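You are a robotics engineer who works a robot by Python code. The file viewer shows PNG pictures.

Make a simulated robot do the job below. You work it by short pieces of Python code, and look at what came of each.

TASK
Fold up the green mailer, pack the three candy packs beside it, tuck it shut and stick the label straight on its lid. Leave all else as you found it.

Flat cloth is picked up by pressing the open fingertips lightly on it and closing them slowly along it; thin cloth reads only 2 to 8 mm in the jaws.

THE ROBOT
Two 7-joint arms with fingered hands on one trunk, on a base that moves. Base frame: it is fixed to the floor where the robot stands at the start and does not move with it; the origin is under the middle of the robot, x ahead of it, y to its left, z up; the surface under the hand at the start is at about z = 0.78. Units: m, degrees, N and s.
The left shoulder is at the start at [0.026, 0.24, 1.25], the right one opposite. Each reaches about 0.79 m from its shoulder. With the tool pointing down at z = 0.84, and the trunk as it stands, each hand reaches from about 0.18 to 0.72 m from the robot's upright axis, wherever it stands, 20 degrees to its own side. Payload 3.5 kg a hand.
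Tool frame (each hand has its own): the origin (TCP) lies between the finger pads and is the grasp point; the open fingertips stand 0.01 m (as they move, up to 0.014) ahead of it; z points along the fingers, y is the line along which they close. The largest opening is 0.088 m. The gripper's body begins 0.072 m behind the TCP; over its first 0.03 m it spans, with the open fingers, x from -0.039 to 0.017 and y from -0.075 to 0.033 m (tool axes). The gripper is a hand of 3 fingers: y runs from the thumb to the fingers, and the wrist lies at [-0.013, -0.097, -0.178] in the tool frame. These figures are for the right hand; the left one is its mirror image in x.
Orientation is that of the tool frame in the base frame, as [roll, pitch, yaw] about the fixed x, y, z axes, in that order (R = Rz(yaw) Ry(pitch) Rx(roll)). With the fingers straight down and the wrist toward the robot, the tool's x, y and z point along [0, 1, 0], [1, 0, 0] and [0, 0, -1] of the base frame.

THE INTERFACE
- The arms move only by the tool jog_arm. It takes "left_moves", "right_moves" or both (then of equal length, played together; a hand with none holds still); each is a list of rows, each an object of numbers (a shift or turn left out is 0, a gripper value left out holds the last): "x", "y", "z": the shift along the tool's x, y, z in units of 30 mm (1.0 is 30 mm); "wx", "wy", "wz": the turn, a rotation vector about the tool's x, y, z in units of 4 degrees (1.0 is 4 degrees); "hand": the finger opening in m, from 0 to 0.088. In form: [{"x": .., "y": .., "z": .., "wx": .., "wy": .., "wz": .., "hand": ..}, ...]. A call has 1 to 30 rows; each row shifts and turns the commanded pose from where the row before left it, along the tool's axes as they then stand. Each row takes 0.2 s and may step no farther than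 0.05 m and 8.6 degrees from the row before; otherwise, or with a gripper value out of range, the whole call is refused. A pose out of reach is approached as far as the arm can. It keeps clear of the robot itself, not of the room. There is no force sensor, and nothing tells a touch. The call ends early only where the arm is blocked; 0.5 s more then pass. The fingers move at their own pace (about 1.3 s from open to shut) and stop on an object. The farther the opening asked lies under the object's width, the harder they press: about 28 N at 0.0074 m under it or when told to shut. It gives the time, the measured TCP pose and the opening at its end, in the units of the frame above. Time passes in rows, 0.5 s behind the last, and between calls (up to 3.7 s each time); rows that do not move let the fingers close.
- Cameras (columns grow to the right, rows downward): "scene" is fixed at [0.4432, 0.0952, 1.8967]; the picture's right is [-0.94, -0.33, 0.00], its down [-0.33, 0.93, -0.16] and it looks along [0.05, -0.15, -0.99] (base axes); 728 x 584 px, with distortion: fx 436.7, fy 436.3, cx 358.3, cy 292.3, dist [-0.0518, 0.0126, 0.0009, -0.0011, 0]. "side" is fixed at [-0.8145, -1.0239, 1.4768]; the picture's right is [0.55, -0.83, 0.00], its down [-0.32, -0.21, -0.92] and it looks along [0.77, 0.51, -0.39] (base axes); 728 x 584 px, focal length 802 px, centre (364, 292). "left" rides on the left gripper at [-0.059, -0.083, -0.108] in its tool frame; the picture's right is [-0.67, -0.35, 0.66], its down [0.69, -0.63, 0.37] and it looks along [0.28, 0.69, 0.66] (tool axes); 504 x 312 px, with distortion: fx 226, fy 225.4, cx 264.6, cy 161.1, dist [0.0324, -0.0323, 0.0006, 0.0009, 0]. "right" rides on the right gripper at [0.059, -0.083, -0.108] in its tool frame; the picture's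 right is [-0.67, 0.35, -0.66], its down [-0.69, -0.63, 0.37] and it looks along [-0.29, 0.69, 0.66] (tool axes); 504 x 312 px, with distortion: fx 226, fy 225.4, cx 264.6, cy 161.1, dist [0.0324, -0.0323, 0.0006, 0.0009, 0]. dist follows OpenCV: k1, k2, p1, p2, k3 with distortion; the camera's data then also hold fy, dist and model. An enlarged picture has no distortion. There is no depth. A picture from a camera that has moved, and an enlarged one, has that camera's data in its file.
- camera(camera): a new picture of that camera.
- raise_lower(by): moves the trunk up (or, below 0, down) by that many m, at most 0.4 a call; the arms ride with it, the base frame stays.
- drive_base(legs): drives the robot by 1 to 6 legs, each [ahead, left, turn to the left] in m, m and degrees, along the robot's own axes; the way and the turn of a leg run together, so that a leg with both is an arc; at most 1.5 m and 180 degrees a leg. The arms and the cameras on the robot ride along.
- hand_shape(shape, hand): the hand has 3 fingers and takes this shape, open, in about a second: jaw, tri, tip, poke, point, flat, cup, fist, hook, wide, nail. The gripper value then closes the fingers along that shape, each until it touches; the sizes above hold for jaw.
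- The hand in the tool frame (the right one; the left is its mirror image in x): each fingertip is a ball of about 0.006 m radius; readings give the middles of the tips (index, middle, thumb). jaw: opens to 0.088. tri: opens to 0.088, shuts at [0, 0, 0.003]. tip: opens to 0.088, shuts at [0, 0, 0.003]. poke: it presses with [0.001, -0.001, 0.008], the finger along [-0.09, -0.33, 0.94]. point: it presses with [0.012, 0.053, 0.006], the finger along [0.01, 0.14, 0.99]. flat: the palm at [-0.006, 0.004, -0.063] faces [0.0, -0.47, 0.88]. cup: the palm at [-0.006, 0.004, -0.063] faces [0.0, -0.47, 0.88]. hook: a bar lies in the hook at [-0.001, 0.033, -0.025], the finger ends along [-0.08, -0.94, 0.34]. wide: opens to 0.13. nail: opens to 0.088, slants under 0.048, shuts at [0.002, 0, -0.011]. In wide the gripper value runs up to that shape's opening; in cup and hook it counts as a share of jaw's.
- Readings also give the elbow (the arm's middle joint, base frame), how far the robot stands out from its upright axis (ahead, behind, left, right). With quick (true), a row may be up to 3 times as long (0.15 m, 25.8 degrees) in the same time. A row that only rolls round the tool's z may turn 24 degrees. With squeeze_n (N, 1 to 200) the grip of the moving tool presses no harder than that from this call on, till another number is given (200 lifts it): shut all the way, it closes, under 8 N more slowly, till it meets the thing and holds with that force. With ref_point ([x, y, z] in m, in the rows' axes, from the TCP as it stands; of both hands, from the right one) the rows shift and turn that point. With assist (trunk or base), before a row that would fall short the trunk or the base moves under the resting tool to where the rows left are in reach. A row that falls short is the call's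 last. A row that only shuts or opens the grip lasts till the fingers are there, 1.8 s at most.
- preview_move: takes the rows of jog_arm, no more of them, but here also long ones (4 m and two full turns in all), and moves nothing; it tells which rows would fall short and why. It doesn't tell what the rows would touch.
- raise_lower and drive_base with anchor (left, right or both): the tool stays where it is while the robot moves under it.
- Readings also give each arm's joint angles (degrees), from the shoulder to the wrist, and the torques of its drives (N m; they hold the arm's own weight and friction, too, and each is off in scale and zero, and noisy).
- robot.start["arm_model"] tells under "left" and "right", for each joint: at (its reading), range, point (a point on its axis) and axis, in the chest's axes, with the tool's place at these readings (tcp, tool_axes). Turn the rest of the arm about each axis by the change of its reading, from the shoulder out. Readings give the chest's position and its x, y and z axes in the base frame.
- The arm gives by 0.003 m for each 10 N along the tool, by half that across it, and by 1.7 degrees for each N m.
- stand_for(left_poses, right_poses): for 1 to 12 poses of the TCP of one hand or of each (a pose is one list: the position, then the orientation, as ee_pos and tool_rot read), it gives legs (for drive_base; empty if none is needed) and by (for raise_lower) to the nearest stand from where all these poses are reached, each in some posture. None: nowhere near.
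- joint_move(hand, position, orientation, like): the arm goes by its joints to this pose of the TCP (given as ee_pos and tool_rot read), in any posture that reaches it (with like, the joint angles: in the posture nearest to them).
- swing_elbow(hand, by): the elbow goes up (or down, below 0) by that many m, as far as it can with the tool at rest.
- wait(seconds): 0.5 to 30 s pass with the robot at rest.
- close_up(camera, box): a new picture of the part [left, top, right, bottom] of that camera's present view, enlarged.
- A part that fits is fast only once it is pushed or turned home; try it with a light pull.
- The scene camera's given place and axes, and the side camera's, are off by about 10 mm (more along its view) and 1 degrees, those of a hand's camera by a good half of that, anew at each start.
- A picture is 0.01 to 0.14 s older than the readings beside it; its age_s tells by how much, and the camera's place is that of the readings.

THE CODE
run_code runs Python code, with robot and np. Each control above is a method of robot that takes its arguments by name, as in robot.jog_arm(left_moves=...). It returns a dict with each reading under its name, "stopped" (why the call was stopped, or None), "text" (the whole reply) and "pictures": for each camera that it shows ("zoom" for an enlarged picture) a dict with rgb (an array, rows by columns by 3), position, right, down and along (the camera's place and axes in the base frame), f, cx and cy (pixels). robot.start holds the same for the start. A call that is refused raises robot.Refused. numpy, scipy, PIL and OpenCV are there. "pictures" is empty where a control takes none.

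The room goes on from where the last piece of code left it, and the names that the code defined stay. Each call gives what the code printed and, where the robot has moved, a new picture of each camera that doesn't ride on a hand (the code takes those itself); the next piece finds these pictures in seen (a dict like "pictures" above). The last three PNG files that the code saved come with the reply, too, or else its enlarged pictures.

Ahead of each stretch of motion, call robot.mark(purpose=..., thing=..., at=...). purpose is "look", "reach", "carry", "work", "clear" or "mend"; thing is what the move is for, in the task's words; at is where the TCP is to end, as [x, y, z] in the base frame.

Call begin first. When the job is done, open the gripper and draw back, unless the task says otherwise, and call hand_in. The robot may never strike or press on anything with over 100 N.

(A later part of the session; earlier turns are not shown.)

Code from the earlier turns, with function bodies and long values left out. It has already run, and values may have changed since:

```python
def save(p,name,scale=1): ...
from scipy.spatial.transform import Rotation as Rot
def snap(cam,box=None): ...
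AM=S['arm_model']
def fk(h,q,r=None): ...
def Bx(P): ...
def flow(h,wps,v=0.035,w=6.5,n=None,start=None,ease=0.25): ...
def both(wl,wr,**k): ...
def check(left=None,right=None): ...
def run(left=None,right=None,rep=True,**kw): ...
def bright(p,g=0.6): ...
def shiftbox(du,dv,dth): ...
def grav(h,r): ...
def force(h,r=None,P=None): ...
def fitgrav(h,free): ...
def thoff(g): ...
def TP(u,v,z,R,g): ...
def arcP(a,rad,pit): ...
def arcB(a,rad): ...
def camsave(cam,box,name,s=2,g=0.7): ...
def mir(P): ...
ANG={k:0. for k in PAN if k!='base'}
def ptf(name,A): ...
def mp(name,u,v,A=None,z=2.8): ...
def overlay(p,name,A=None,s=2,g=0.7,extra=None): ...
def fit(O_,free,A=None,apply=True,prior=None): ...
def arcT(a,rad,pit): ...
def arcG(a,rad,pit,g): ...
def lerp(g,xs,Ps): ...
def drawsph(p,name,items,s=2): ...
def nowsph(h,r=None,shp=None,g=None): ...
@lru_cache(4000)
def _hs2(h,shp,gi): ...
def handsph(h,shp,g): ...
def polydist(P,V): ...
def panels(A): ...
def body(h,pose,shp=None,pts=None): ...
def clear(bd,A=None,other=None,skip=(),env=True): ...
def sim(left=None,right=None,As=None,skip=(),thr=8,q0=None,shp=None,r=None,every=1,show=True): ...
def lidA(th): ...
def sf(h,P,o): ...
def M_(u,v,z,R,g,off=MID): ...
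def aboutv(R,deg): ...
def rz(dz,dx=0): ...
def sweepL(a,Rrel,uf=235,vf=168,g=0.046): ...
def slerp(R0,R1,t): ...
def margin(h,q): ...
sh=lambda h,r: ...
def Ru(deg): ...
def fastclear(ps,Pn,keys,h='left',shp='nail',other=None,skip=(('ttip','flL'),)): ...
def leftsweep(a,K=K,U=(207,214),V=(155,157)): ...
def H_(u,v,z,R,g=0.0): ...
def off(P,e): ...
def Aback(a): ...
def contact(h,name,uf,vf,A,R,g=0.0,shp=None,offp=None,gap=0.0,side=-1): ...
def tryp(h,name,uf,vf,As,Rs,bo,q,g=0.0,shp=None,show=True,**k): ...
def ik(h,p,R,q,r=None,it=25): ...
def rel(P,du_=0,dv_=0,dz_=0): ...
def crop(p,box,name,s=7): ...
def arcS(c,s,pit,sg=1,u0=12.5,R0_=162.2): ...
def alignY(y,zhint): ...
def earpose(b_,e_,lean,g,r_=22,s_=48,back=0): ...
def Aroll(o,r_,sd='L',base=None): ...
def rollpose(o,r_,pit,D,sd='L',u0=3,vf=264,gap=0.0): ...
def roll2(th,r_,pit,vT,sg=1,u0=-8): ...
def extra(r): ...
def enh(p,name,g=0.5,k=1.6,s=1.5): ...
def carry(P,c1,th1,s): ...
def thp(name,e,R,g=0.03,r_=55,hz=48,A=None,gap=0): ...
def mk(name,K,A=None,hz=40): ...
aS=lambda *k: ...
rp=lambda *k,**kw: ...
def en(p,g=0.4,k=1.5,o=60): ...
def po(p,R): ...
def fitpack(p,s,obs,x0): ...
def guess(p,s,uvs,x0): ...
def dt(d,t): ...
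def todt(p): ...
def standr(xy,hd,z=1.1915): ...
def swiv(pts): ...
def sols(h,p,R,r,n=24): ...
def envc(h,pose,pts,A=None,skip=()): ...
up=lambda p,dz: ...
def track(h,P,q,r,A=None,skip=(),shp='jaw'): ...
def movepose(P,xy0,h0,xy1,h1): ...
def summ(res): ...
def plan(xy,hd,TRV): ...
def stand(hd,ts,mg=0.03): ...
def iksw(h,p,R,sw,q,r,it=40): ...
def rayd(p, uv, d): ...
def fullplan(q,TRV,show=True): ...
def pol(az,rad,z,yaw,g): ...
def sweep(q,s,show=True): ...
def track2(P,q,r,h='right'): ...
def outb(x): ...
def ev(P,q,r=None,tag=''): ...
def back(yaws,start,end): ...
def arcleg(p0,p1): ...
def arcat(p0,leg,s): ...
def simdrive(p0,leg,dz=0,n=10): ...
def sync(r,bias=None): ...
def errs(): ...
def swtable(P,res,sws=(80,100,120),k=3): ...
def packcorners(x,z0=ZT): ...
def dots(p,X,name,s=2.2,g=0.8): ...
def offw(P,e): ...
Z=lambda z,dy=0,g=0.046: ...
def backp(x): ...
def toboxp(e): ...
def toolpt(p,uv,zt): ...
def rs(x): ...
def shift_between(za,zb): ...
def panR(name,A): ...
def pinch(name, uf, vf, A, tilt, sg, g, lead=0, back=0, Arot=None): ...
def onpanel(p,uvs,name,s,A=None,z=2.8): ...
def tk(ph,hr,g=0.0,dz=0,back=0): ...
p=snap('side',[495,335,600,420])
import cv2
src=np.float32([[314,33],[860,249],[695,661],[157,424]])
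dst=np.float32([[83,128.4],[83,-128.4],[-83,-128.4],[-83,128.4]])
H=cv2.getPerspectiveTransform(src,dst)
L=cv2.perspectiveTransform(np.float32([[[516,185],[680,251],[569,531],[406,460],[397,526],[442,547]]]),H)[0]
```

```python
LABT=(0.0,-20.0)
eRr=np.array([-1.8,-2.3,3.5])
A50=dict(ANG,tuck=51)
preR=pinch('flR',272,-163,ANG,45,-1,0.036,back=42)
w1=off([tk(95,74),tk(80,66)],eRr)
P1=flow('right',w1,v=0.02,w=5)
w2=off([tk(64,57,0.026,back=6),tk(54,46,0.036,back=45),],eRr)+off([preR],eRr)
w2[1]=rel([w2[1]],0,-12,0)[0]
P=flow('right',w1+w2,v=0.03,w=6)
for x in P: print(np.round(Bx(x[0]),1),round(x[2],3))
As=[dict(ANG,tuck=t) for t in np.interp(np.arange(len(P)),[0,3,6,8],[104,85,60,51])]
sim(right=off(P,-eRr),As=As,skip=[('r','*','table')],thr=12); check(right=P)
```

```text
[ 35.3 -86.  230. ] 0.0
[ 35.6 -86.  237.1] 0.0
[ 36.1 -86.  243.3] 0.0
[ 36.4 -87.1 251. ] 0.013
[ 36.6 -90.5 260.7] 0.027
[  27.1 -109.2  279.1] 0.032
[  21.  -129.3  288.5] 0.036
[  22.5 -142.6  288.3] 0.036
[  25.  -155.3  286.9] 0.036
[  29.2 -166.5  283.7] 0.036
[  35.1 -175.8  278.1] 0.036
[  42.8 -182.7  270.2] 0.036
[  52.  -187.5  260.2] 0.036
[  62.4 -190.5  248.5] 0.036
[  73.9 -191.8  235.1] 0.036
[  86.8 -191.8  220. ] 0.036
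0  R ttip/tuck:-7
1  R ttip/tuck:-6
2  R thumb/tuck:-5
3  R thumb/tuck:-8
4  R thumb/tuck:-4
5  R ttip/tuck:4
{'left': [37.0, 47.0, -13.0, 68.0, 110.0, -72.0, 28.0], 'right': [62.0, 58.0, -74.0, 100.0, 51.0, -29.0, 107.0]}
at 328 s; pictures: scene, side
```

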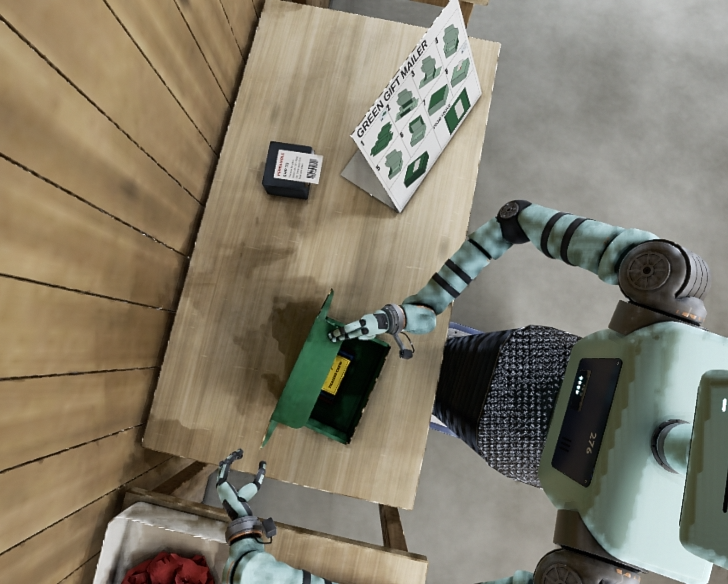

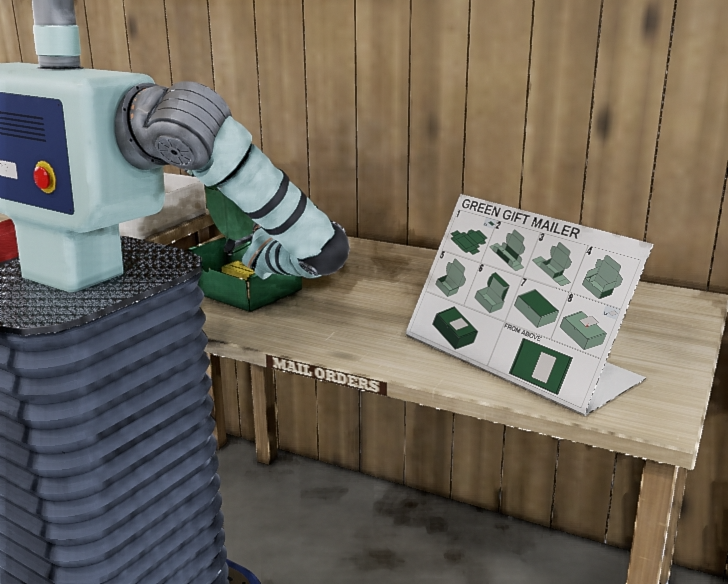

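```python
def fl(h,ph,psi,lam=0,lamh=0,g=0.0,sq=0,dz=0,back=0,uf=272,vf=163,tilt=45):
    sg=1 if h=='left' else -1; nm='flL' if sg>0 else 'flR'
    P=pinch(nm,uf,sg*vf,dict(ANG,**{nm:ph,'lid':lam}),tilt,sg,g,back=back,Arot=dict(ANG,**{nm:psi,'lid':lamh}))
    return rel([P],0,-sg*sq,dz)[0]
FOLD=[(0,8,2),(10,22,4),(25,32,4),(45,42,3),(65,52,2),(85,60,2),(101,66,2)]
LOW=[(10,7),(20,15),(30,23),(40,31),(50,39)]
q0=sim(right=off(P,-eRr),show=False)
for h in('left','right'):
    PP=[fl(h,0,0,g=0.036,back=b) for b in(30,15,0)]+[fl(h,a,b,sq=c) for a,b,c in FOLD]+[fl(h,101,66,a,b) for a,b in LOW]
    res=track(h,PP,q0[h],None)
    for x in res: print(h,np.round(x[0]).astype(int),round(x[1]*1000,1),'sw',int(x[2]),'lim',int(x[5]),'elbow',np.round(x[6][3],2),'wrist',np.round(x[6][5],2))
    globals()['PP'+h[0]]=PP
As=[A50]*3+[dict(A50,flL=a,flR=a) for a,b,c in FOLD]+[dict(A50,flL=101,flR=101,lid=a) for a,b in LOW]
sim(PPl,PPr,As,skip=[('l','ttip','*'),('r','ttip','*'),('l','itip','*'),('r','itip','*'),('l','mtip','*'),('r','mtip','*')],thr=20,q0=q0)
print(AM['right']['range'])
```

```text
left [ 34  45 -13  71 108 -69  27] 0.0 sw -130 lim 56 elbow [0.2  0.5  1.09] wrist [0.49 0.5  1.11]
left [ 34  44 -13  72 106 -68  27] 0.3 sw -130 lim 58 elbow [0.2  0.5  1.08] wrist [0.48 0.49 1.1 ]
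left [ 33  42 -14  72 104 -66  26] 0.3 sw -130 lim 59 elbow [0.2  0.49 1.08] wrist [0.48 0.47 1.09]
left [ 29  44 -15  80  94 -58  38] 0.1 sw -128 lim 64 elbow [0.18 0.5  1.07] wrist [0.46 0.46 1.09]
left [ 24  45 -17  93  69 -52  66] 0.0 sw -126 lim 51 elbow [0.15 0.51 1.06] wrist [0.43 0.43 1.09]
left [ 19  42 -15 101  52 -58  86] 0.0 sw -130 lim 42 elbow [0.13 0.5  1.04] wrist [0.4  0.4  1.09]
left [ 16  36 -13 109  38 -68 101] 0.0 sw -137 lim 35 elbow [0.12 0.48 1.02] wrist [0.37 0.37 1.09]
left [ 14  28 -13 113  27 -79 113] 0.2 sw -146 lim 30 elbow [0.11 0.44 0.99] wrist [0.36 0.33 1.09]
left [ 14  20 -15 115  17 -88 121] 0.1 sw -155 lim 29 elbow [0.11 0.41 0.98] wrist [0.35 0.29 1.09]
left [ 15  14 -16 114  10 -94 127] 0.0 sw -161 lim 30 elbow [0.12 0.37 0.97] wrist [0.35 0.26 1.09]
left [  8  18 -20 117   1 -83 131] 0.1 sw -157 lim 27 elbow [0.08 0.39 0.97] wrist [0.32 0.26 1.06]
left [  2  20 -24 117 -14 -70 139] 0.2 sw -155 lim 27 elbow [0.05 0.41 0.97] wrist [0.29 0.27 1.02]
left [ -3  21 -27 113 -33 -59 150] 0.0 sw -155 lim 21 elbow [0.02 0.41 0.97] wrist [0.27 0.27 0.98]
left [ -7  19 -27 107 -56 -50 167] 0.0 sw -158 lim 4 elbow [-0.    0.4   0.96] wrist [0.25 0.27 0.94]
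left [-15   1 -12  99 -95 -25 171] 51.5 sw -167 lim 1 elbow [-0.03  0.37  0.96] wrist [0.23 0.27 0.9 ]
right [ 60  56 -72 100  47 -31 110] 0.0 sw 88 lim 43 elbow [ 0.26 -0.36  1.19] wrist [ 0.43 -0.14  1.11]
right [ 58  53 -71  99  45 -32 111] 0.3 sw 90 lim 45 elbow [ 0.26 -0.35  1.18] wrist [ 0.43 -0.13  1.1 ]
right [ 58  51 -71  97  43 -32 111] 0.0 sw 92 lim 47 elbow [ 0.26 -0.34  1.16] wrist [ 0.43 -0.12  1.09]
right [ 52  48 -64 100  37 -46 123] 0.2 sw 100 lim 43 elbow [ 0.25 -0.34  1.14] wrist [ 0.41 -0.1   1.09]
right [ 46  41 -58 106  30 -68 141] 0.0 sw 110 lim 31 elbow [ 0.24 -0.32  1.1 ] wrist [ 0.38 -0.07  1.09]
right [ 43  35 -56 108  28 -86 152] 0.1 sw 118 lim 20 elbow [ 0.24 -0.29  1.07] wrist [ 0.36 -0.03  1.09]
right [  40   27  -54  108   27 -103  162] 0.1 sw 127 lim 10 elbow [ 0.23 -0.26  1.05] wrist [0.34 0.   1.09]
right [  38   17  -52  105   25 -117  170] 0.0 sw 137 lim 1 elbow [ 0.22 -0.21  1.02] wrist [0.33 0.05 1.09]
right [  34    5  -47   99   16 -123  170] 0.2 sw 151 lim 1 elbow [ 0.2  -0.15  1.01] wrist [0.33 0.09 1.09]
right [  33   -3  -43   92    8 -125  171] 0.1 sw 160 lim 1 elbow [ 0.19 -0.11  1.  ] wrist [0.34 0.12 1.09]
right [  26   -3  -47   95   -6 -118  171] 0.0 sw 162 lim 1 elbow [ 0.16 -0.12  0.99] wrist [0.31 0.12 1.06]
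right [  19   -4  -49   94  -24 -107  171] 0.1 sw 169 lim 1 elbow [ 0.12 -0.12  0.97] wrist [0.28 0.12 1.02]
right [  8  -9 -46  89 -49 -91 171] 0.1 sw -176 lim 1 elbow [ 0.07 -0.1   0.96] wrist [0.25 0.12 0.98]
right [ -7 -22 -34  83 -90 -65 171] 25.4 sw -148 lim 1 elbow [ 0.   -0.04  0.98] wrist [0.24 0.12 0.94]
right [  1 -10 -45  77 -77 -80 171] 98.1 sw -153 lim 1 elbow [ 0.   -0.06  0.97] wrist [0.22 0.11 0.89]
1  L thumb/flL:17 R index/flR:17
2  L thumb/flL:16 R index/flR:17
3  L middle/flL:-0 R middle/flR:-0
4  L middle/flL:-2 R middle/flR:-2
5  L middle/flL:-2 R middle/flR:-2
6  L index/flL:-1 R index/flR:-1
7  L index/flL:-1 R index/flR:-1
8  L thumb/flL:-2 R thumb/flR:-2
9  L thumb/flL:-5 R thumb/flR:-5
10  L thumb/flL:-7 R thumb/flR:-7
11  L thumb/flL:-7 R thumb/flR:-7
12  L thumb/flL:-7 R thumb/flR:-7
13  L thumb/flL:-6 R SHORT 25 thumb/flR:-6
14  L SHORT 53 thumb/flL:-6 R SHORT 99 thumb/flR:-6
{'left': [-12.0, 12.0, -22.0, 100.0, -77.0, -39.0, 171.0], 'right': [-6.0, -17.0, -36.0, 76.0, -94.0, -69.0, 171.0]}
[[-66.0, 170.0], [-23.0, 147.0], [-147.0, 147.0], [2.0, 144.0], [-164.0, 164.0], [-164.0, 164.0], [-172.0, 172.0]]
at 328 s; pictures: none, as the robot has not moved
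```

```python
def iksw_free(h,p,R,sw,q,r=None,it=60):
    q=np.array(q,float)
    for _ in range(it):
        pp,RR,pts,axs=fk(h,q,r); s0=swiv(pts); ds=((sw-s0+180)%360-180)
        e=np.r_[p-pp,0.25*Rot.from_matrix(R@RR.T).as_rotvec(),0.1*np.radians(ds)]
        if np.linalg.norm(e)<3e-4: break
        J=np.vstack([np.cross(axs,pp-pts).T,0.25*axs.T]); js=np.zeros(7)
        for i in range(4):
            q2=q.copy(); q2[i]+=0.5; js[i]=((swiv(fk(h,q2,r)[2])-s0+180)%360-180)/0.5*0.1
        J=np.vstack([J,js]); dq=J.T@np.linalg.solve(J@J.T+1e-5*np.eye(7),e); dq*=min(1,0.3/np.abs(dq).max())
        q=q+np.degrees(dq); q[3]=max(q[3],14)
    return q,np.linalg.norm(e),pts
for (psi,lam,lamh,tilt) in [(66,0,0,45),(55,0,0,45),(66,0,0,30),(66,0,0,60),(66,50,39,45),(66,50,25,45),(55,50,25,45),(55,50,39,45),(45,50,25,45),(66,50,15,45)]:
    s='%s '%((psi,lam,lamh,tilt),)
    ps=fl('right',101,psi,lam,lamh,tilt=tilt); q=[33,10,-50,95,8,-110,165]
    for sw in(100,130,160,175):
        q,e,pts=iksw_free('right',ps[0],ps[1],sw,q); s+=' sw%d:%s'%(sw,np.round(q[[1,4,5,6]]).astype(int).tolist())
    print(s)
```

```text
(66, 0, 0, 45)  sw100:[18, 70, -138, 225] sw130:[10, 44, -141, 203] sw160:[-3, 8, -125, 171] sw175:[-12, -10, -113, 156]
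(55, 0, 0, 45)  sw100:[23, 56, -125, 209] sw130:[15, 34, -125, 185] sw160:[1, 6, -112, 155] sw175:[-8, -8, -103, 141]
(66, 0, 0, 30)  sw100:[17, 54, -138, 235] sw130:[12, 23, -130, 206] sw160:[0, -10, -110, 175] sw175:[-8, -25, -97, 162]
(66, 0, 0, 60)  sw100:[16, 85, -139, 215] sw130:[8, 66, -153, 204] sw160:[-6, 27, -142, 172] sw175:[-15, 6, -130, 155]
(66, 50, 39, 45)  sw100:[2, 60, -171, 279] sw130:[3, 1, -138, 234] sw160:[-1, -42, -111, 209] sw175:[-6, -60, -98, 202]
(66, 50, 25, 45)  sw100:[6, 63, -162, 266] sw130:[7, 14, -139, 226] sw160:[1, -27, -112, 196] sw175:[-4, -44, -98, 186]
(55, 50, 25, 45)  sw100:[11, 40, -146, 243] sw130:[13, -1, -124, 208] sw160:[6, -36, -98, 182] sw175:[0, -51, -84, 172]
(55, 50, 39, 45)  sw100:[7, 32, -152, 252] sw130:[9, -15, -124, 217] sw160:[4, -52, -97, 196] sw175:[-1, -69, -84, 191]
(45, 50, 25, 45)  sw100:[17, 22, -132, 225] sw130:[18, -13, -110, 194] sw160:[10, -41, -83, 169] sw175:[4, -54, -70, 160]
(66, 50, 15, 45)  sw100:[9, 65, -154, 256] sw130:[8, 25, -141, 222] sw160:[1, -15, -116, 189] sw175:[-5, -32, -102, 177]
at 328 s; pictures: none, as the robot has not moved
```

```python
def ev(h,ph,psi,lam,lamh,tilt=45,uf=275,vf=166,sws=(150,170),g=0.0):
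    ps=fl(h,ph,psi,lam,lamh,tilt=tilt,uf=uf,vf=vf,g=g); q=[33,10,-50,95,8,-110,165] if h=='right' else [15,14,-16,114,10,-94,127]; s=''
    for sw in sws:
        q,e,pts=iksw_free(h,ps[0],ps[1],sw*(1 if h=='right' else -1),q); s+=' sw%d:%s'%(sw,np.round(q[[1,4,5,6]]).astype(int).tolist())
    A=dict(A50,flL=ph,flR=ph,lid=lam)
    c=clear(body(h,ps,None,pts),A,None,[('ttip','*'),('itip','*'),('mtip','*')])
    return s+' '+' '.join('%s/%s:%.0f'%(x[1],x[2],x[0]) for x in c[:3])
for psi in(50,58,66):
  for lam,lamh in[(0,0),(35,5),(35,15),(45,5),(45,15),(45,25)]:
    print((psi,lam,lamh),'R',ev('right',98,psi,lam,lamh)); 
for psi in(58,66):
  for lam,lamh in[(45,15),(45,25),(55,25),(55,35)]:
    print((psi,lam,lamh),'L',ev('left',98,psi,lam,lamh))
```

```text
(50, 0, 0) R  sw150:[8, 15, -113, 158] sw170:[-3, -2, -102, 139] thumb/flR:-6 index/lid:36 index/tuck:42
(50, 35, 5) R  sw150:[11, 2, -111, 168] sw170:[2, -15, -96, 149] thumb/flR:-5 thumb/tuck:13 index/lid:32
(50, 35, 15) R  sw150:[12, -13, -105, 172] sw170:[3, -30, -88, 154] thumb/flR:-6 thumb/tuck:24 index/lid:34
(50, 45, 5) R  sw150:[12, 0, -109, 171] sw170:[3, -17, -95, 151] thumb/flR:-5 thumb/tuck:5 index/lid:30
(50, 45, 15) R  sw150:[12, -14, -104, 175] sw170:[4, -32, -87, 158] thumb/flR:-5 thumb/tuck:13 index/lid:32
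(50, 45, 25) R  sw150:[12, -28, -101, 182] sw170:[5, -47, -82, 167] thumb/flR:-6 thumb/tuck:24 index/lid:34
(58, 0, 0) R  sw150:[5, 17, -123, 170] sw170:[-6, -4, -110, 150] thumb/flR:-6 index/lid:37 index/tuck:44
(58, 35, 5) R  sw150:[8, 7, -122, 180] sw170:[-1, -14, -106, 160] thumb/flR:-4 thumb/tuck:10 index/lid:33
(58, 35, 15) R  sw150:[9, -8, -116, 183] sw170:[0, -28, -98, 165] thumb/flR:-4 thumb/tuck:22 index/lid:35
(58, 45, 5) R  sw150:[8, 5, -120, 183] sw170:[0, -16, -105, 163] thumb/flR:-4 thumb/tuck:-0 index/lid:32
(58, 45, 15) R  sw150:[9, -9, -115, 186] sw170:[1, -30, -98, 168] thumb/flR:-4 thumb/tuck:10 index/lid:33
(58, 45, 25) R  sw150:[8, -22, -112, 192] sw170:[2, -43, -93, 177] thumb/flR:-4 thumb/tuck:22 index/lid:35
(66, 0, 0) R  sw150:[2, 21, -133, 182] sw170:[-8, -3, -118, 161] thumb/flR:-5 index/lid:38 palm/tuck:45
(66, 35, 5) R  sw150:[4, 13, -133, 193] sw170:[-4, -12, -116, 171] thumb/flR:-3 thumb/tuck:7 index/lid:35
(66, 35, 15) R  sw150:[5, -1, -127, 195] sw170:[-3, -25, -108, 176] thumb/flR:-3 thumb/tuck:20 index/lid:36
(66, 45, 5) R  sw150:[5, 12, -132, 195] sw170:[-3, -13, -115, 174] thumb/tuck:-5 thumb/flR:-2 index/lid:33
(66, 45, 15) R  sw150:[5, -2, -126, 198] sw170:[-2, -26, -108, 179] thumb/flR:-3 thumb/tuck:7 index/lid:35
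(66, 45, 25) R  sw150:[4, -14, -123, 203] sw170:[-2, -38, -104, 187] thumb/flR:-3 thumb/tuck:20 index/lid:36
(58, 45, 15) L  sw150:[25, -21, -54, 136] sw170:[10, -17, -43, 111] thumb/flL:-4 thumb/tuck:10 index/lid:33
(58, 45, 25) L  sw150:[25, -45, -44, 154] sw170:[10, -43, -28, 130] thumb/flL:-4 thumb/tuck:22 index/lid:35
(58, 55, 25) L  sw150:[24, -51, -43, 160] sw170:[10, -53, -26, 139] thumb/flL:-4 thumb/tuck:10 middle/topL:17
(58, 55, 35) L  sw150:[23, -78, -43, 186] sw170:[9, -99, -25, 185] thumb/flL:-4 middle/topL:17 middle/inL:17
(66, 45, 15) L  sw150:[26, -22, -67, 150] sw170:[11, -26, -53, 129] thumb/flL:-3 thumb/tuck:7 index/lid:35
(66, 45, 25) L  sw150:[25, -42, -59, 165] sw170:[11, -48, -42, 147] thumb/flL:-3 thumb/tuck:20 index/lid:36
(66, 55, 25) L  sw150:[25, -47, -57, 169] sw170:[11, -55, -40, 153] thumb/flL:-3 thumb/tuck:7 middle/topL:16
(66, 55, 35) L  sw150:[24, -67, -57, 189] sw170:[11, -84, -38, 183] thumb/flL:-3 middle/topL:16 middle/inL:16
at 328 s; pictures: none, as the robot has not moved
```

```python
def fl(h,ph,psi,lam=0,lamh=0,g=0.0,sq=0,dz=0,back=0,uf=275,vf=166,tilt=45):
    sg=1 if h=='left' else -1; nm='flL' if sg>0 else 'flR'
    P=pinch(nm,uf,sg*vf,dict(ANG,**{nm:ph,'lid':lam}),tilt,sg,g,back=back,Arot=dict(ANG,**{nm:psi,'lid':lamh}))
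    return rel([P],0,-sg*sq,dz)[0]
w2=off([tk(64,57,0.026,back=5),rel([tk(53,46,0.036,back=42)],0,-10,0)[0],fl('right',0,0,g=0.036,back=42)],eRr)
P=flow('right',w1+w2,v=0.03,w=6)
print([round(x[2],4) for x in P])
g=0;P2=[]
for x in P:
    gg=0.0 if x[2]<0.008 else (0.036 if x[2]>0.02 else 0.02)
    P2.append((x[0],x[1],gg))
print([x[2] for x in P2])
sim(right=off(P2,-eRr),As=A50,thr=15); 
if check(right=P2):
    robot.mark(purpose='reach',thing='right side flap of the mailer lid',at=[float(x) for x in P2[-1][0]])
    run(right=P2); ANG['tuck']=51
    pr=snap('right'); pl=snap('left'); overlay(pr,'a.png',s=2); overlay(pl,'b.png',s=2)
    ps=snap('scene',[230,270,430,470]); overlay(ps,'c.png',s=1.5)
```

```text
[0.0, 0.0, 0.0019, 0.0165, 0.0281, 0.0336, 0.036, 0.036, 0.036, 0.036, 0.036, 0.036, 0.036, 0.036, 0.036]
[0.0, 0.0, 0.0, 0.02, 0.036, 0.036, 0.036, 0.036, 0.036, 0.036, 0.036, 0.036, 0.036, 0.036, 0.036]
0  R middle/tuck:14
1  R middle/tuck:7
2  R middle/tuck:0
3  R itip/tuck:-7
4  R itip/tuck:8
{'left': [37.0, 47.0, -13.0, 68.0, 110.0, -72.0, 28.0], 'right': [60.0, 58.0, -72.0, 102.0, 50.0, -31.0, 108.0]}
right tcp [  81.  -196.9  227.3] err [-4.  -2.1  4.3] [ 0.1 -0.2  0.2] open 0.0363 tips [[105.2, -190.8, 228.9], [105.0, -201.5, 217.9], [55.4, -194.7, 225.3]]
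   q [60.7, 59.6, -72.3, 103.4, 48.2, -30.7, 110.3] tau [12.41, 4.58, 6.74, 0.45, -0.18, 0.01, 0.15] elbow [0.2496, -0.3694, 1.1969]
t 332.3 chest [-0.0159, 0.0755, 1.2526] base [-0.0013, 0.0739, -0.1]
at 332 s; pictures: scene, side, a.png, b.png, c.png
```

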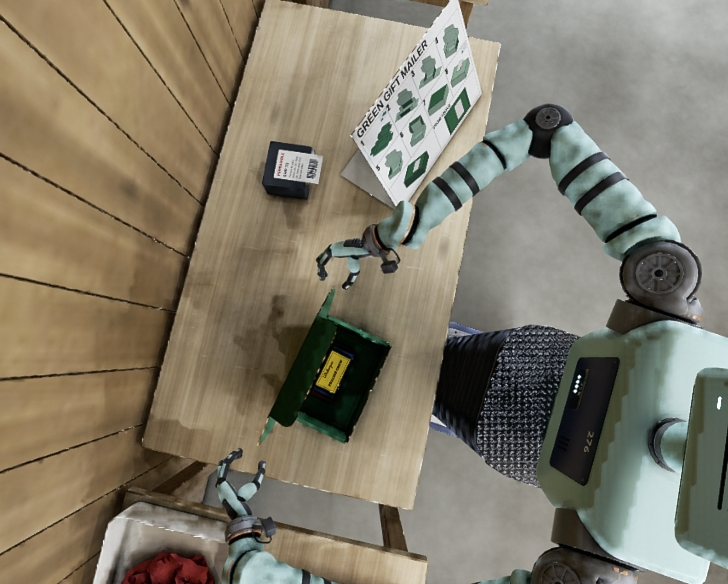

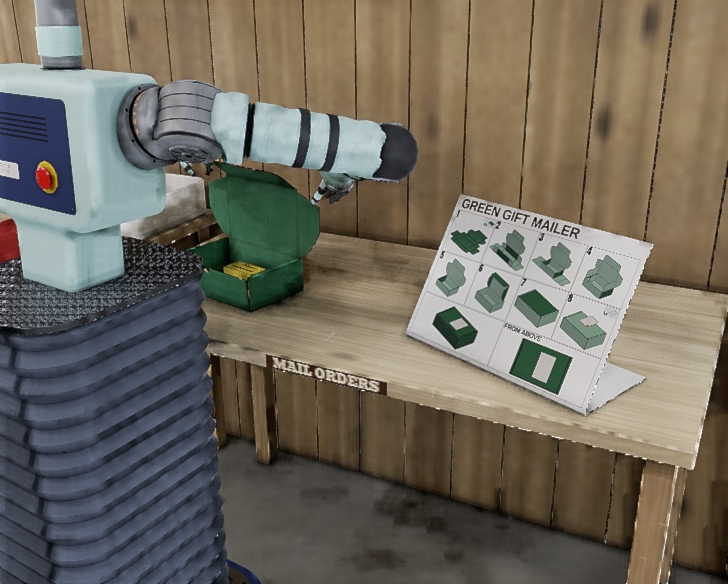

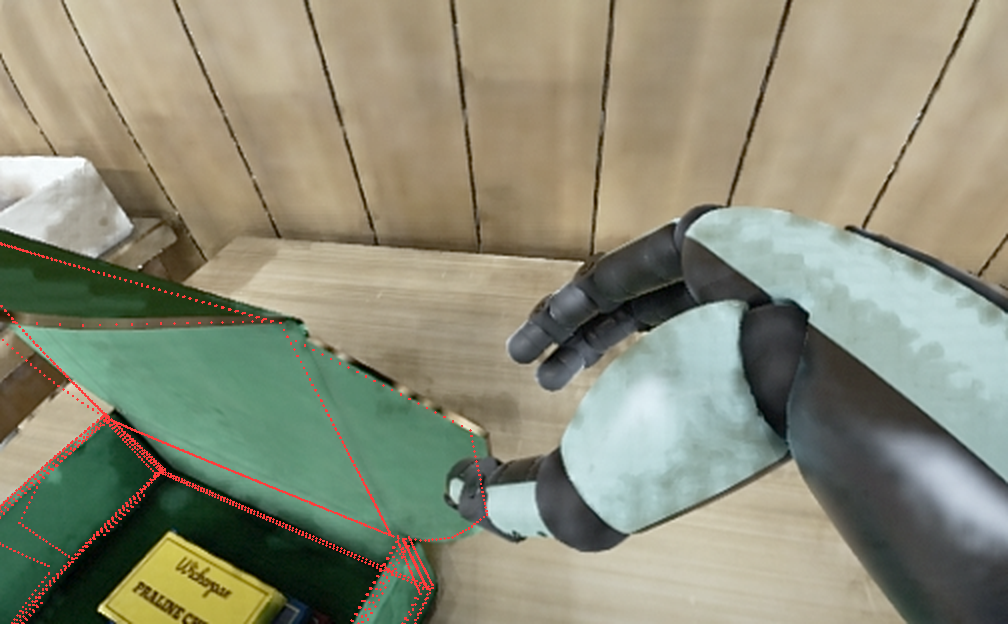

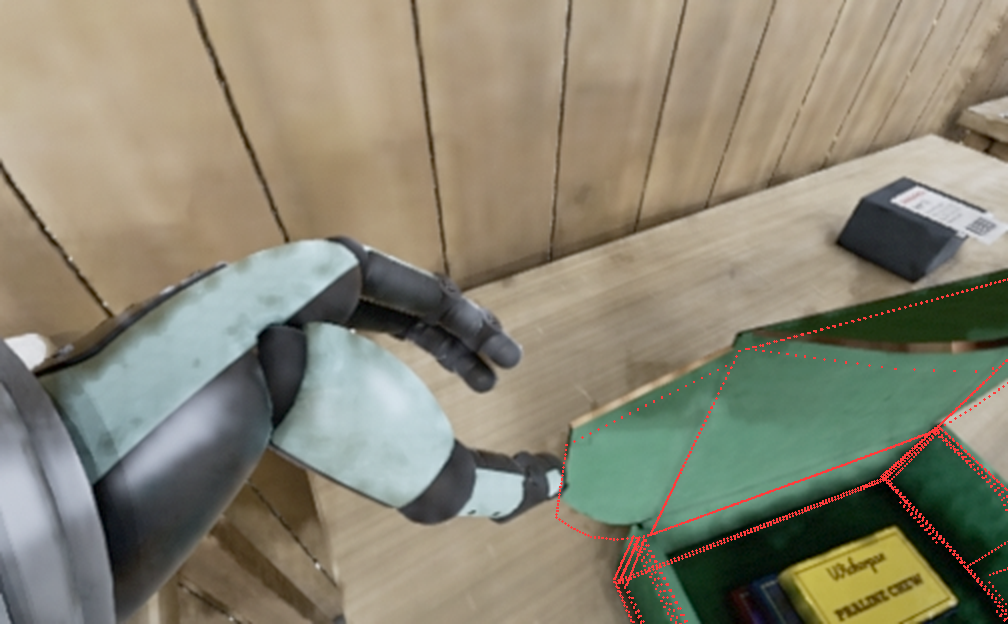

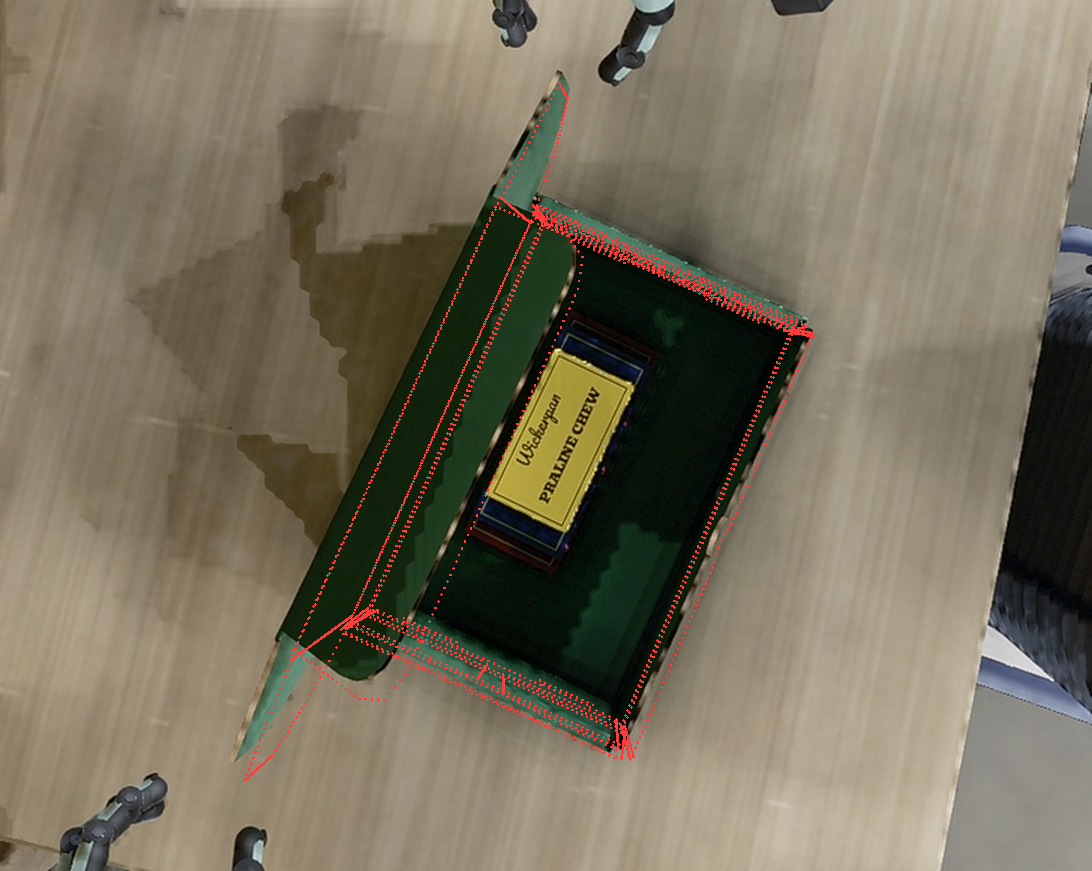

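```python
obs=[(pr,2,(486,438),('flR',287,-180.2)),(pr,2,(303,335),('flR',311,-116)),(pr,2,(416,539),('flR',161,-126)),
(pl,2,(571,431),('flL',287,180.2)),(pl,2,(736,350),('flL',311,116)),(pl,2,(641,523),('flL',161,126)),
(ps,1.5,(561,73),('flR',287,-180.2,1.4)),(ps,1.5,(236,757),('flL',287,180.2,1.4)),(ps,1.5,(623,748),('front',-157,123.7,1.4)),(ps,1.5,(808,330),('front',-157,-123.7,1.4)),
(ps,1.5,(496,197),('lid',317,-116,0)),(ps,1.5,(279,634),('lid',317,116,0))]
B=fit(obs,['du','dv','dth','lid','flL','flR'],apply=False,prior={'flL':0.5,'flR':0.5})
overlay(pr,'a.png',B,s=2); overlay(pl,'b.png',B,s=2); overlay(ps,'c.png',B,s=1.5)
```

```text
{'du': (4.9, 0.3), 'dv': (-4.0, 0.2), 'dth': (-1.1, 0.1), 'lid': (0.4, 0.1), 'flL': (0.9, 0.5), 'flR': (-0.4, 0.5)} res mm [0.8, 1.2, 0.7, 1.8, 0.9, 1.6, 0.8, 2.8, 1.4, 2.6, 6.7, 3.8]
at 332 s; pictures: a.png, b.png, c.png
```

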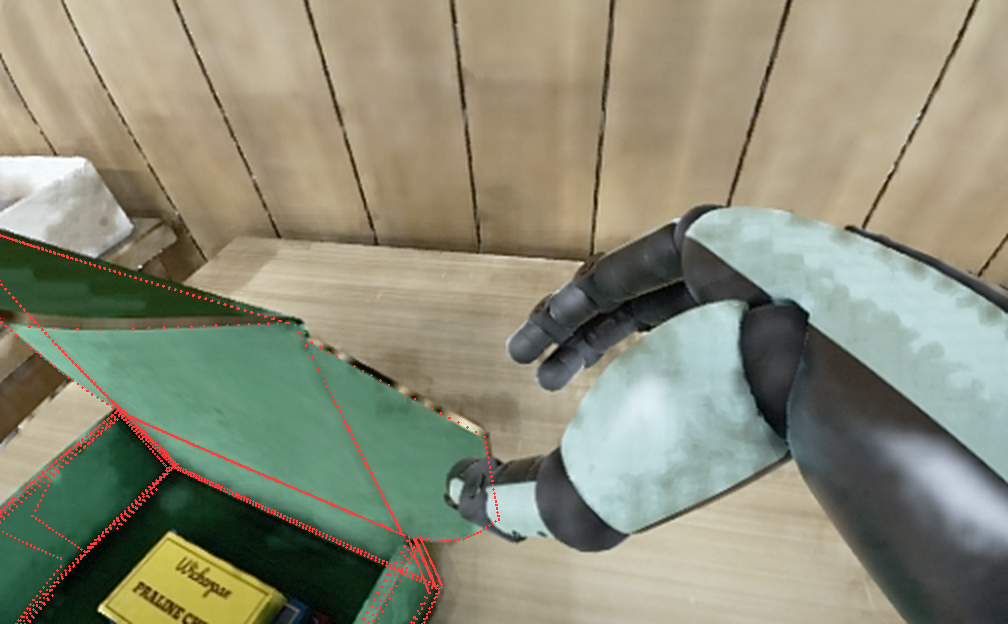

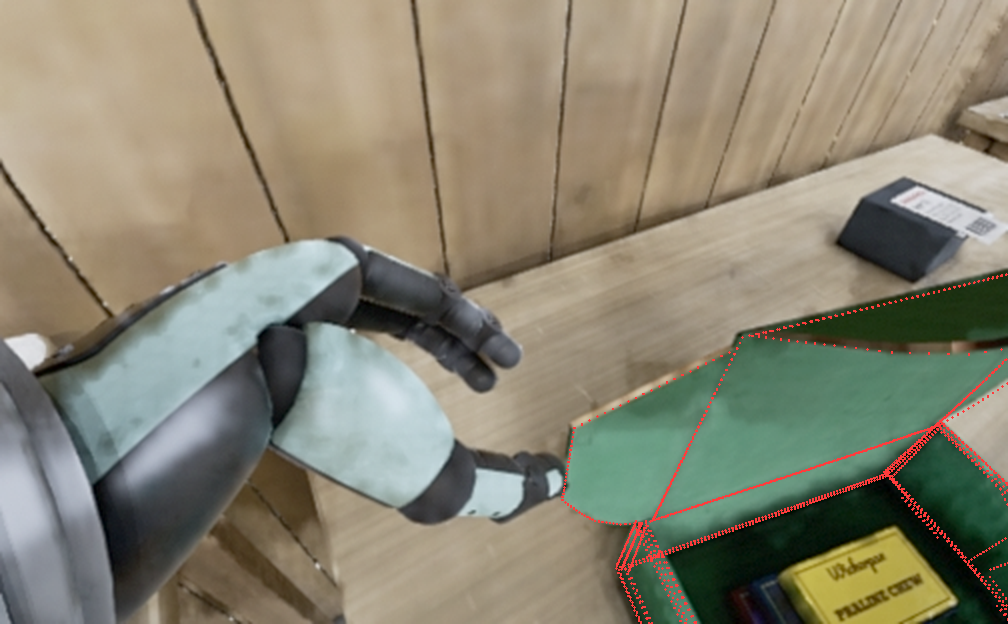

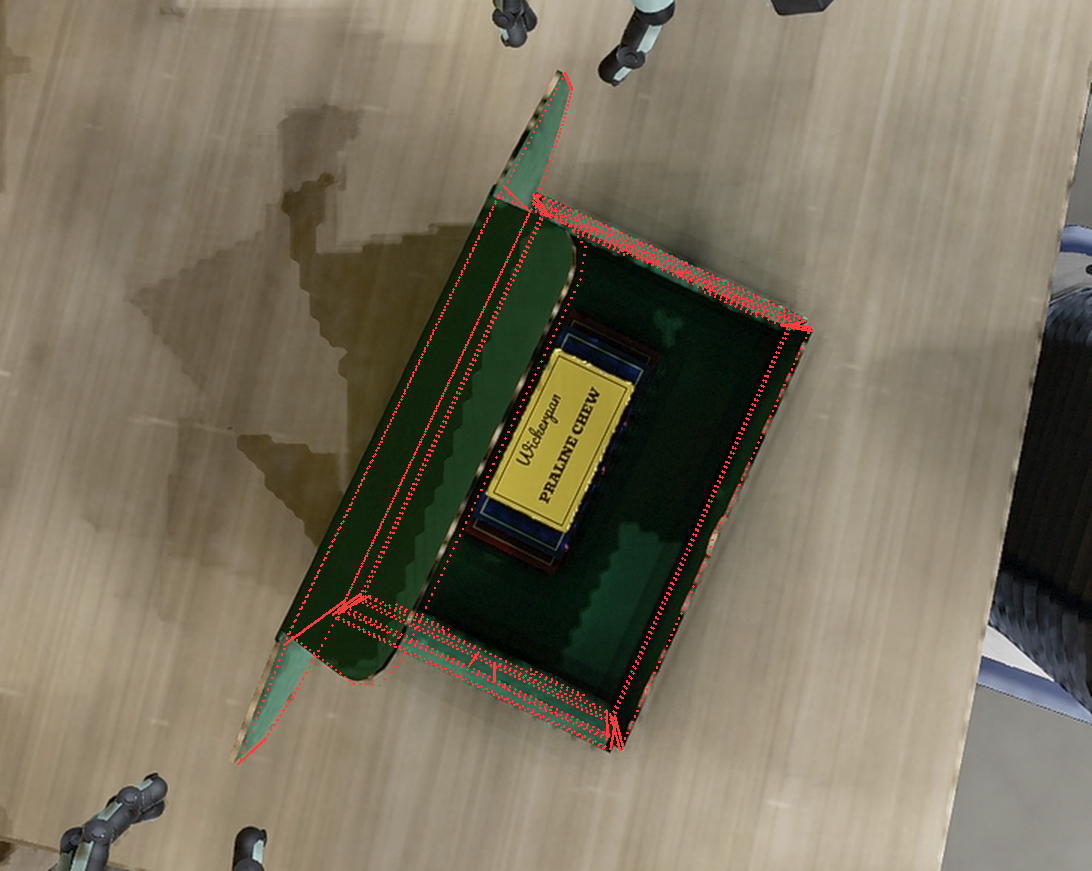

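```python
shiftbox(3.6,-4.0,-1.1); ANG.update(lid=0.3,flL=0,flR=0,tuck=49); A50=dict(ANG)
eL=np.array([-2.4,-7.3,-0.8]); eR=np.array([-3.8,-2.1,4.2])
a,b=both(off([fl('left',0,0,g=0.036,back=22),fl('left',0,0,g=0.036)],eL),off([fl('right',0,0,g=0.036,back=20),fl('right',0,0,g=0.036)],eR),v=0.016)
sim(off(a,-eL),off(b,-eR),thr=12)
if check(a,b):
    robot.mark(purpose='reach',thing='both side flaps of the mailer lid',at=[float(x) for x in b[-1][0]])
    run(a,b)
    print('want',np.round(Bx(fl('left',0,0)[0]),1),np.round(Bx(fl('right',0,0)[0]),1))
    pr=snap('right'); pl=snap('left'); overlay(pr,'a.png',s=2); overlay(pl,'b.png',s=2)
    ps=snap('scene',[230,270,430,470]); overlay(ps,'c.png',s=1.5)
```

```text
{'left': [35.0, 42.0, -14.0, 71.0, 105.0, -67.0, 26.0], 'right': [57.0, 52.0, -70.0, 99.0, 42.0, -34.0, 114.0]}
left tcp [ 82.5 169.  196.7] err [-2.8 -5.7 -0.9] [ 0.1  0.2 -0.1] open 0.0366 tips [[107.0, 162.7, 196.9], [106.3, 173.7, 187.5], [57.6, 168.1, 196.0]]
   q [34.5, 42.3, -14.4, 71.5, 105.0, -67.5, 26.5] tau [12.98, 7.36, 4.06, 3.53, 0.39, 0.33, 0.02] elbow [0.2032, 0.4914, 1.0818]
right tcp [  83.5 -168.5  196.3] err [-3.1 -3.1  3.7] [0.1 0.1 0.1] open 0.0363 tips [[107.7, -162.4, 197.8], [107.5, -173.1, 186.8], [58.0, -166.3, 194.5]]
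   q [57.4, 52.9, -71.1, 99.4, 41.5, -33.1, 114.5] tau [13.11, 4.84, 6.45, 1.05, -0.13, 0.06, 0.08] elbow [0.258, -0.3482, 1.1715]
t 334.1 chest [-0.0146, 0.0755, 1.2531] base [-0.0013, 0.0739, -0.1]
want [ 82.9 167.4 196.8] [  82.9 -167.4  196.8]
at 334 s; pictures: scene, side, a.png, b.png, c.png
```

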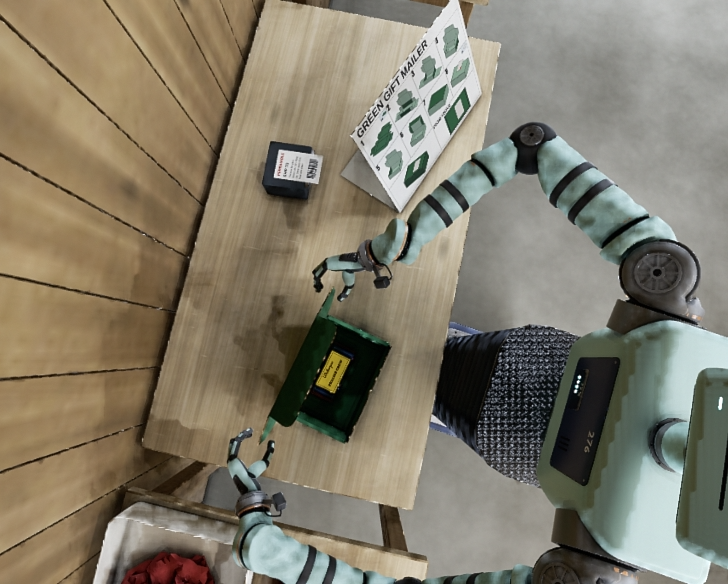

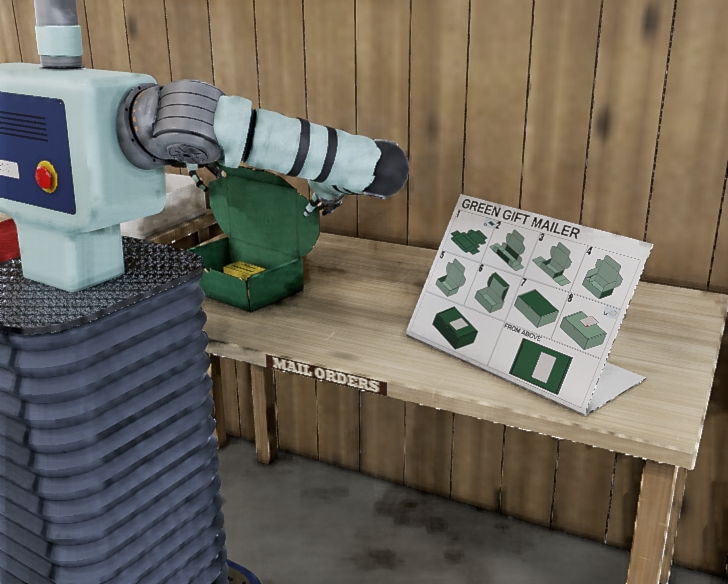

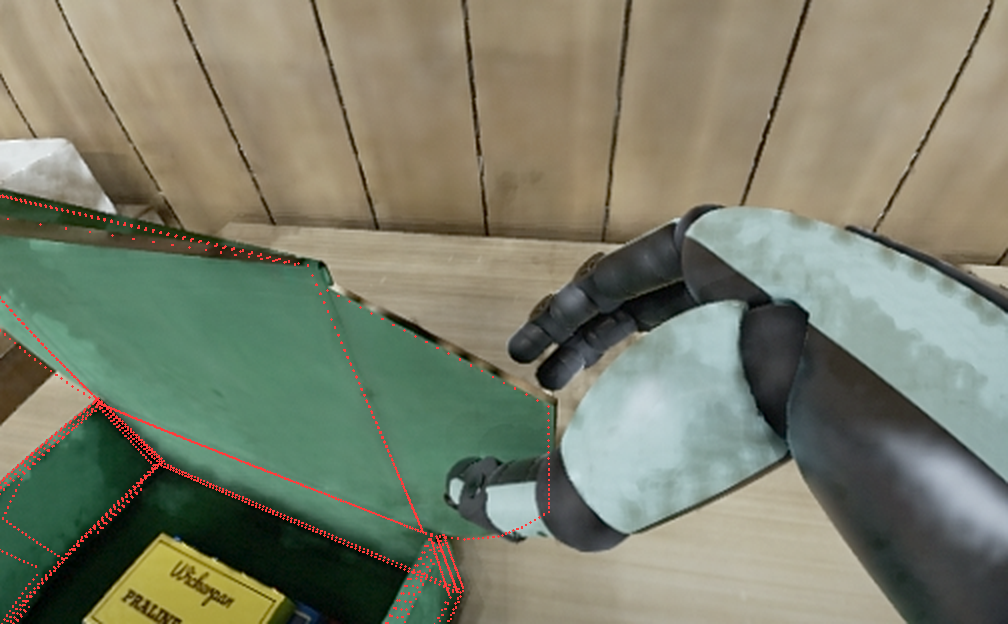

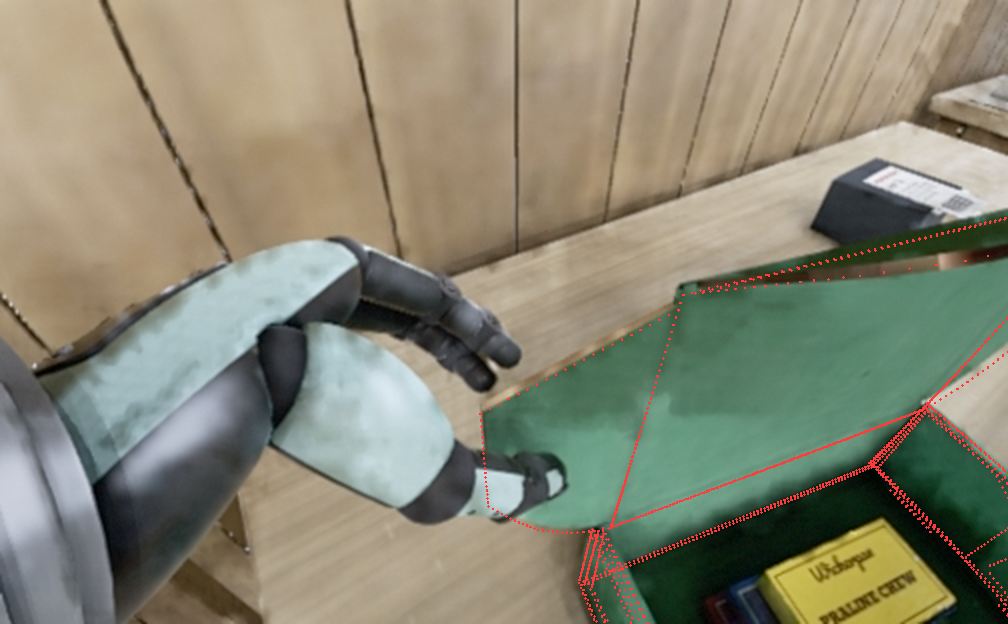

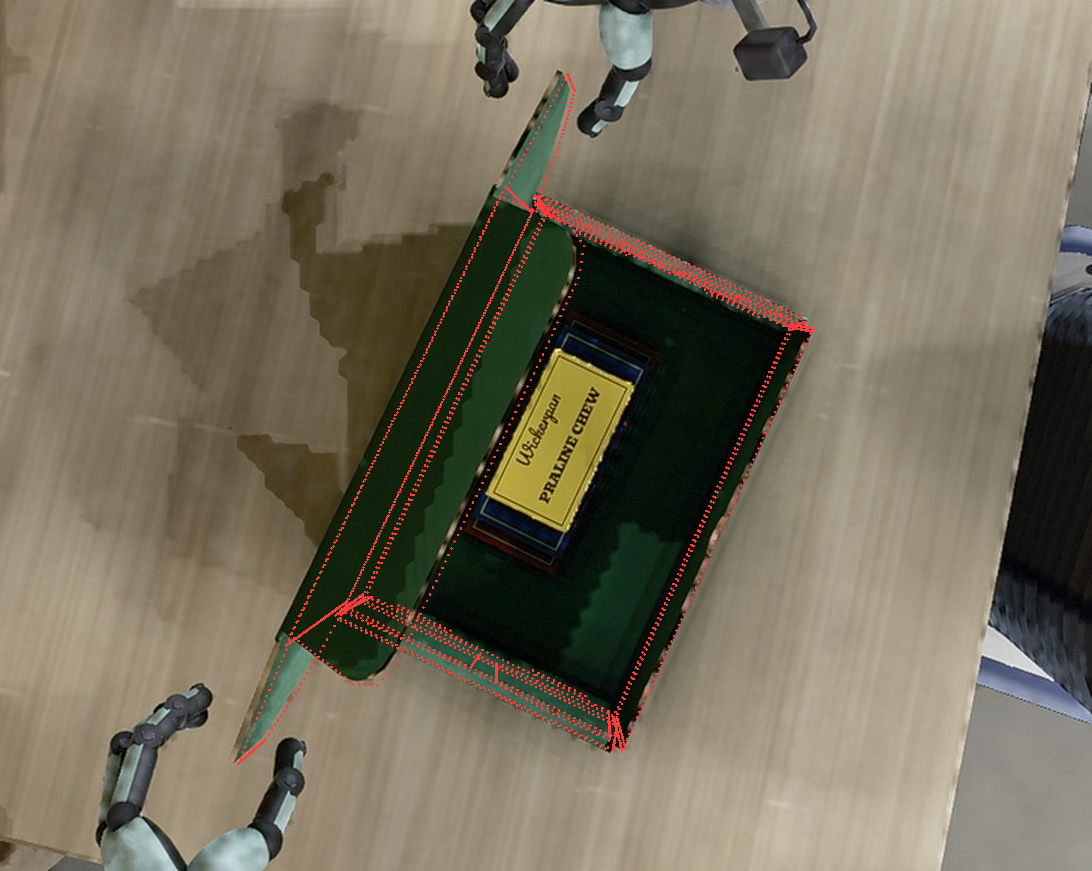

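```python
def fl(h,ph,psi,lam=0,lamh=0,g=0.0,sq=0,dz=0,back=0,uf=274.5,vf=165,tilt=45):
    sg=1 if h=='left' else -1; nm='flL' if sg>0 else 'flR'
    P=pinch(nm,uf,sg*vf,dict(ANG,**{nm:ph,'lid':lam}),tilt,sg,g,back=back,Arot=dict(ANG,**{nm:psi,'lid':lamh}))
    return rel([P],0,-sg*sq,dz)[0]
eL=np.array([-2.7,-5.9,-0.9]); eR=np.array([-3.1,-2.9,3.7])
a=off([fl('left',0,0)]*4,eL); b=off([fl('right',0,0)]*4,eR)
F1=[(2,7,2),(7,14,3.5),(14,21,4),(22,28,4),(31,34,3.5),(41,39,3),(50,43,2.5)]
a2=off([fl('left',p_,s_,sq=q_,dz=-1) for p_,s_,q_ in F1],eL); b2=off([fl('right',p_,s_,sq=q_,dz=-1) for p_,s_,q_ in F1],eR)
if check(a+a2,b+b2):
    robot.mark(purpose='work',thing='fold the side flaps of the mailer lid',at=[float(x) for x in b2[-1][0]])
    run(a+a2,b+b2,squeeze_n=14)
    ANG.update(flL=50,flR=50)
    print(force('left'),force('right'))
    pr=snap('right'); pl=snap('left'); overlay(pr,'a.png',s=2); overlay(pl,'b.png',s=2)
    ps=snap('scene',[230,270,430,470]); overlay(ps,'c.png',s=1.5)
```

```text
left tcp [ 44.  148.6 196.8] err [-3.  -3.3  0.2] [ 0.3 -0.3  0.4] open 0.0 tips [[49.7, 145.2, 197.9], [44.7, 154.9, 187.7], [37.5, 145.2, 193.9]]
   q [15.3, 32.3, -10.8, 109.9, 37.6, -70.6, 99.6] tau [9.19, 2.24, 0.43, 5.13, 1.11, 0.8, -0.04] elbow [0.1217, 0.4672, 1.0084]
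right tcp [  44.1 -147.9  196.4] err [-3.3 -4.8  4.4] [-0.2 -0.1 -0.2] open 0.0001 tips [[50.6, -146.5, 198.4], [43.8, -154.6, 185.9], [39.2, -144.3, 194.7]]
   q [34.1, 22.5, -47.8, 110.5, 22.7, -106.0, 156.8] tau [11.38, -2.83, 3.04, 4.01, 0.04, 0.84, 0.19] elbow [0.2059, -0.2419, 1.0222]
t 336.9 chest [-0.0167, 0.075, 1.2534] base [-0.0013, 0.0739, -0.1]
[-0.7 -6.5 -1.5] [ 1.9  6.6 -0.1]
at 337 s; pictures: scene, side, a.png, b.png, c.png
```

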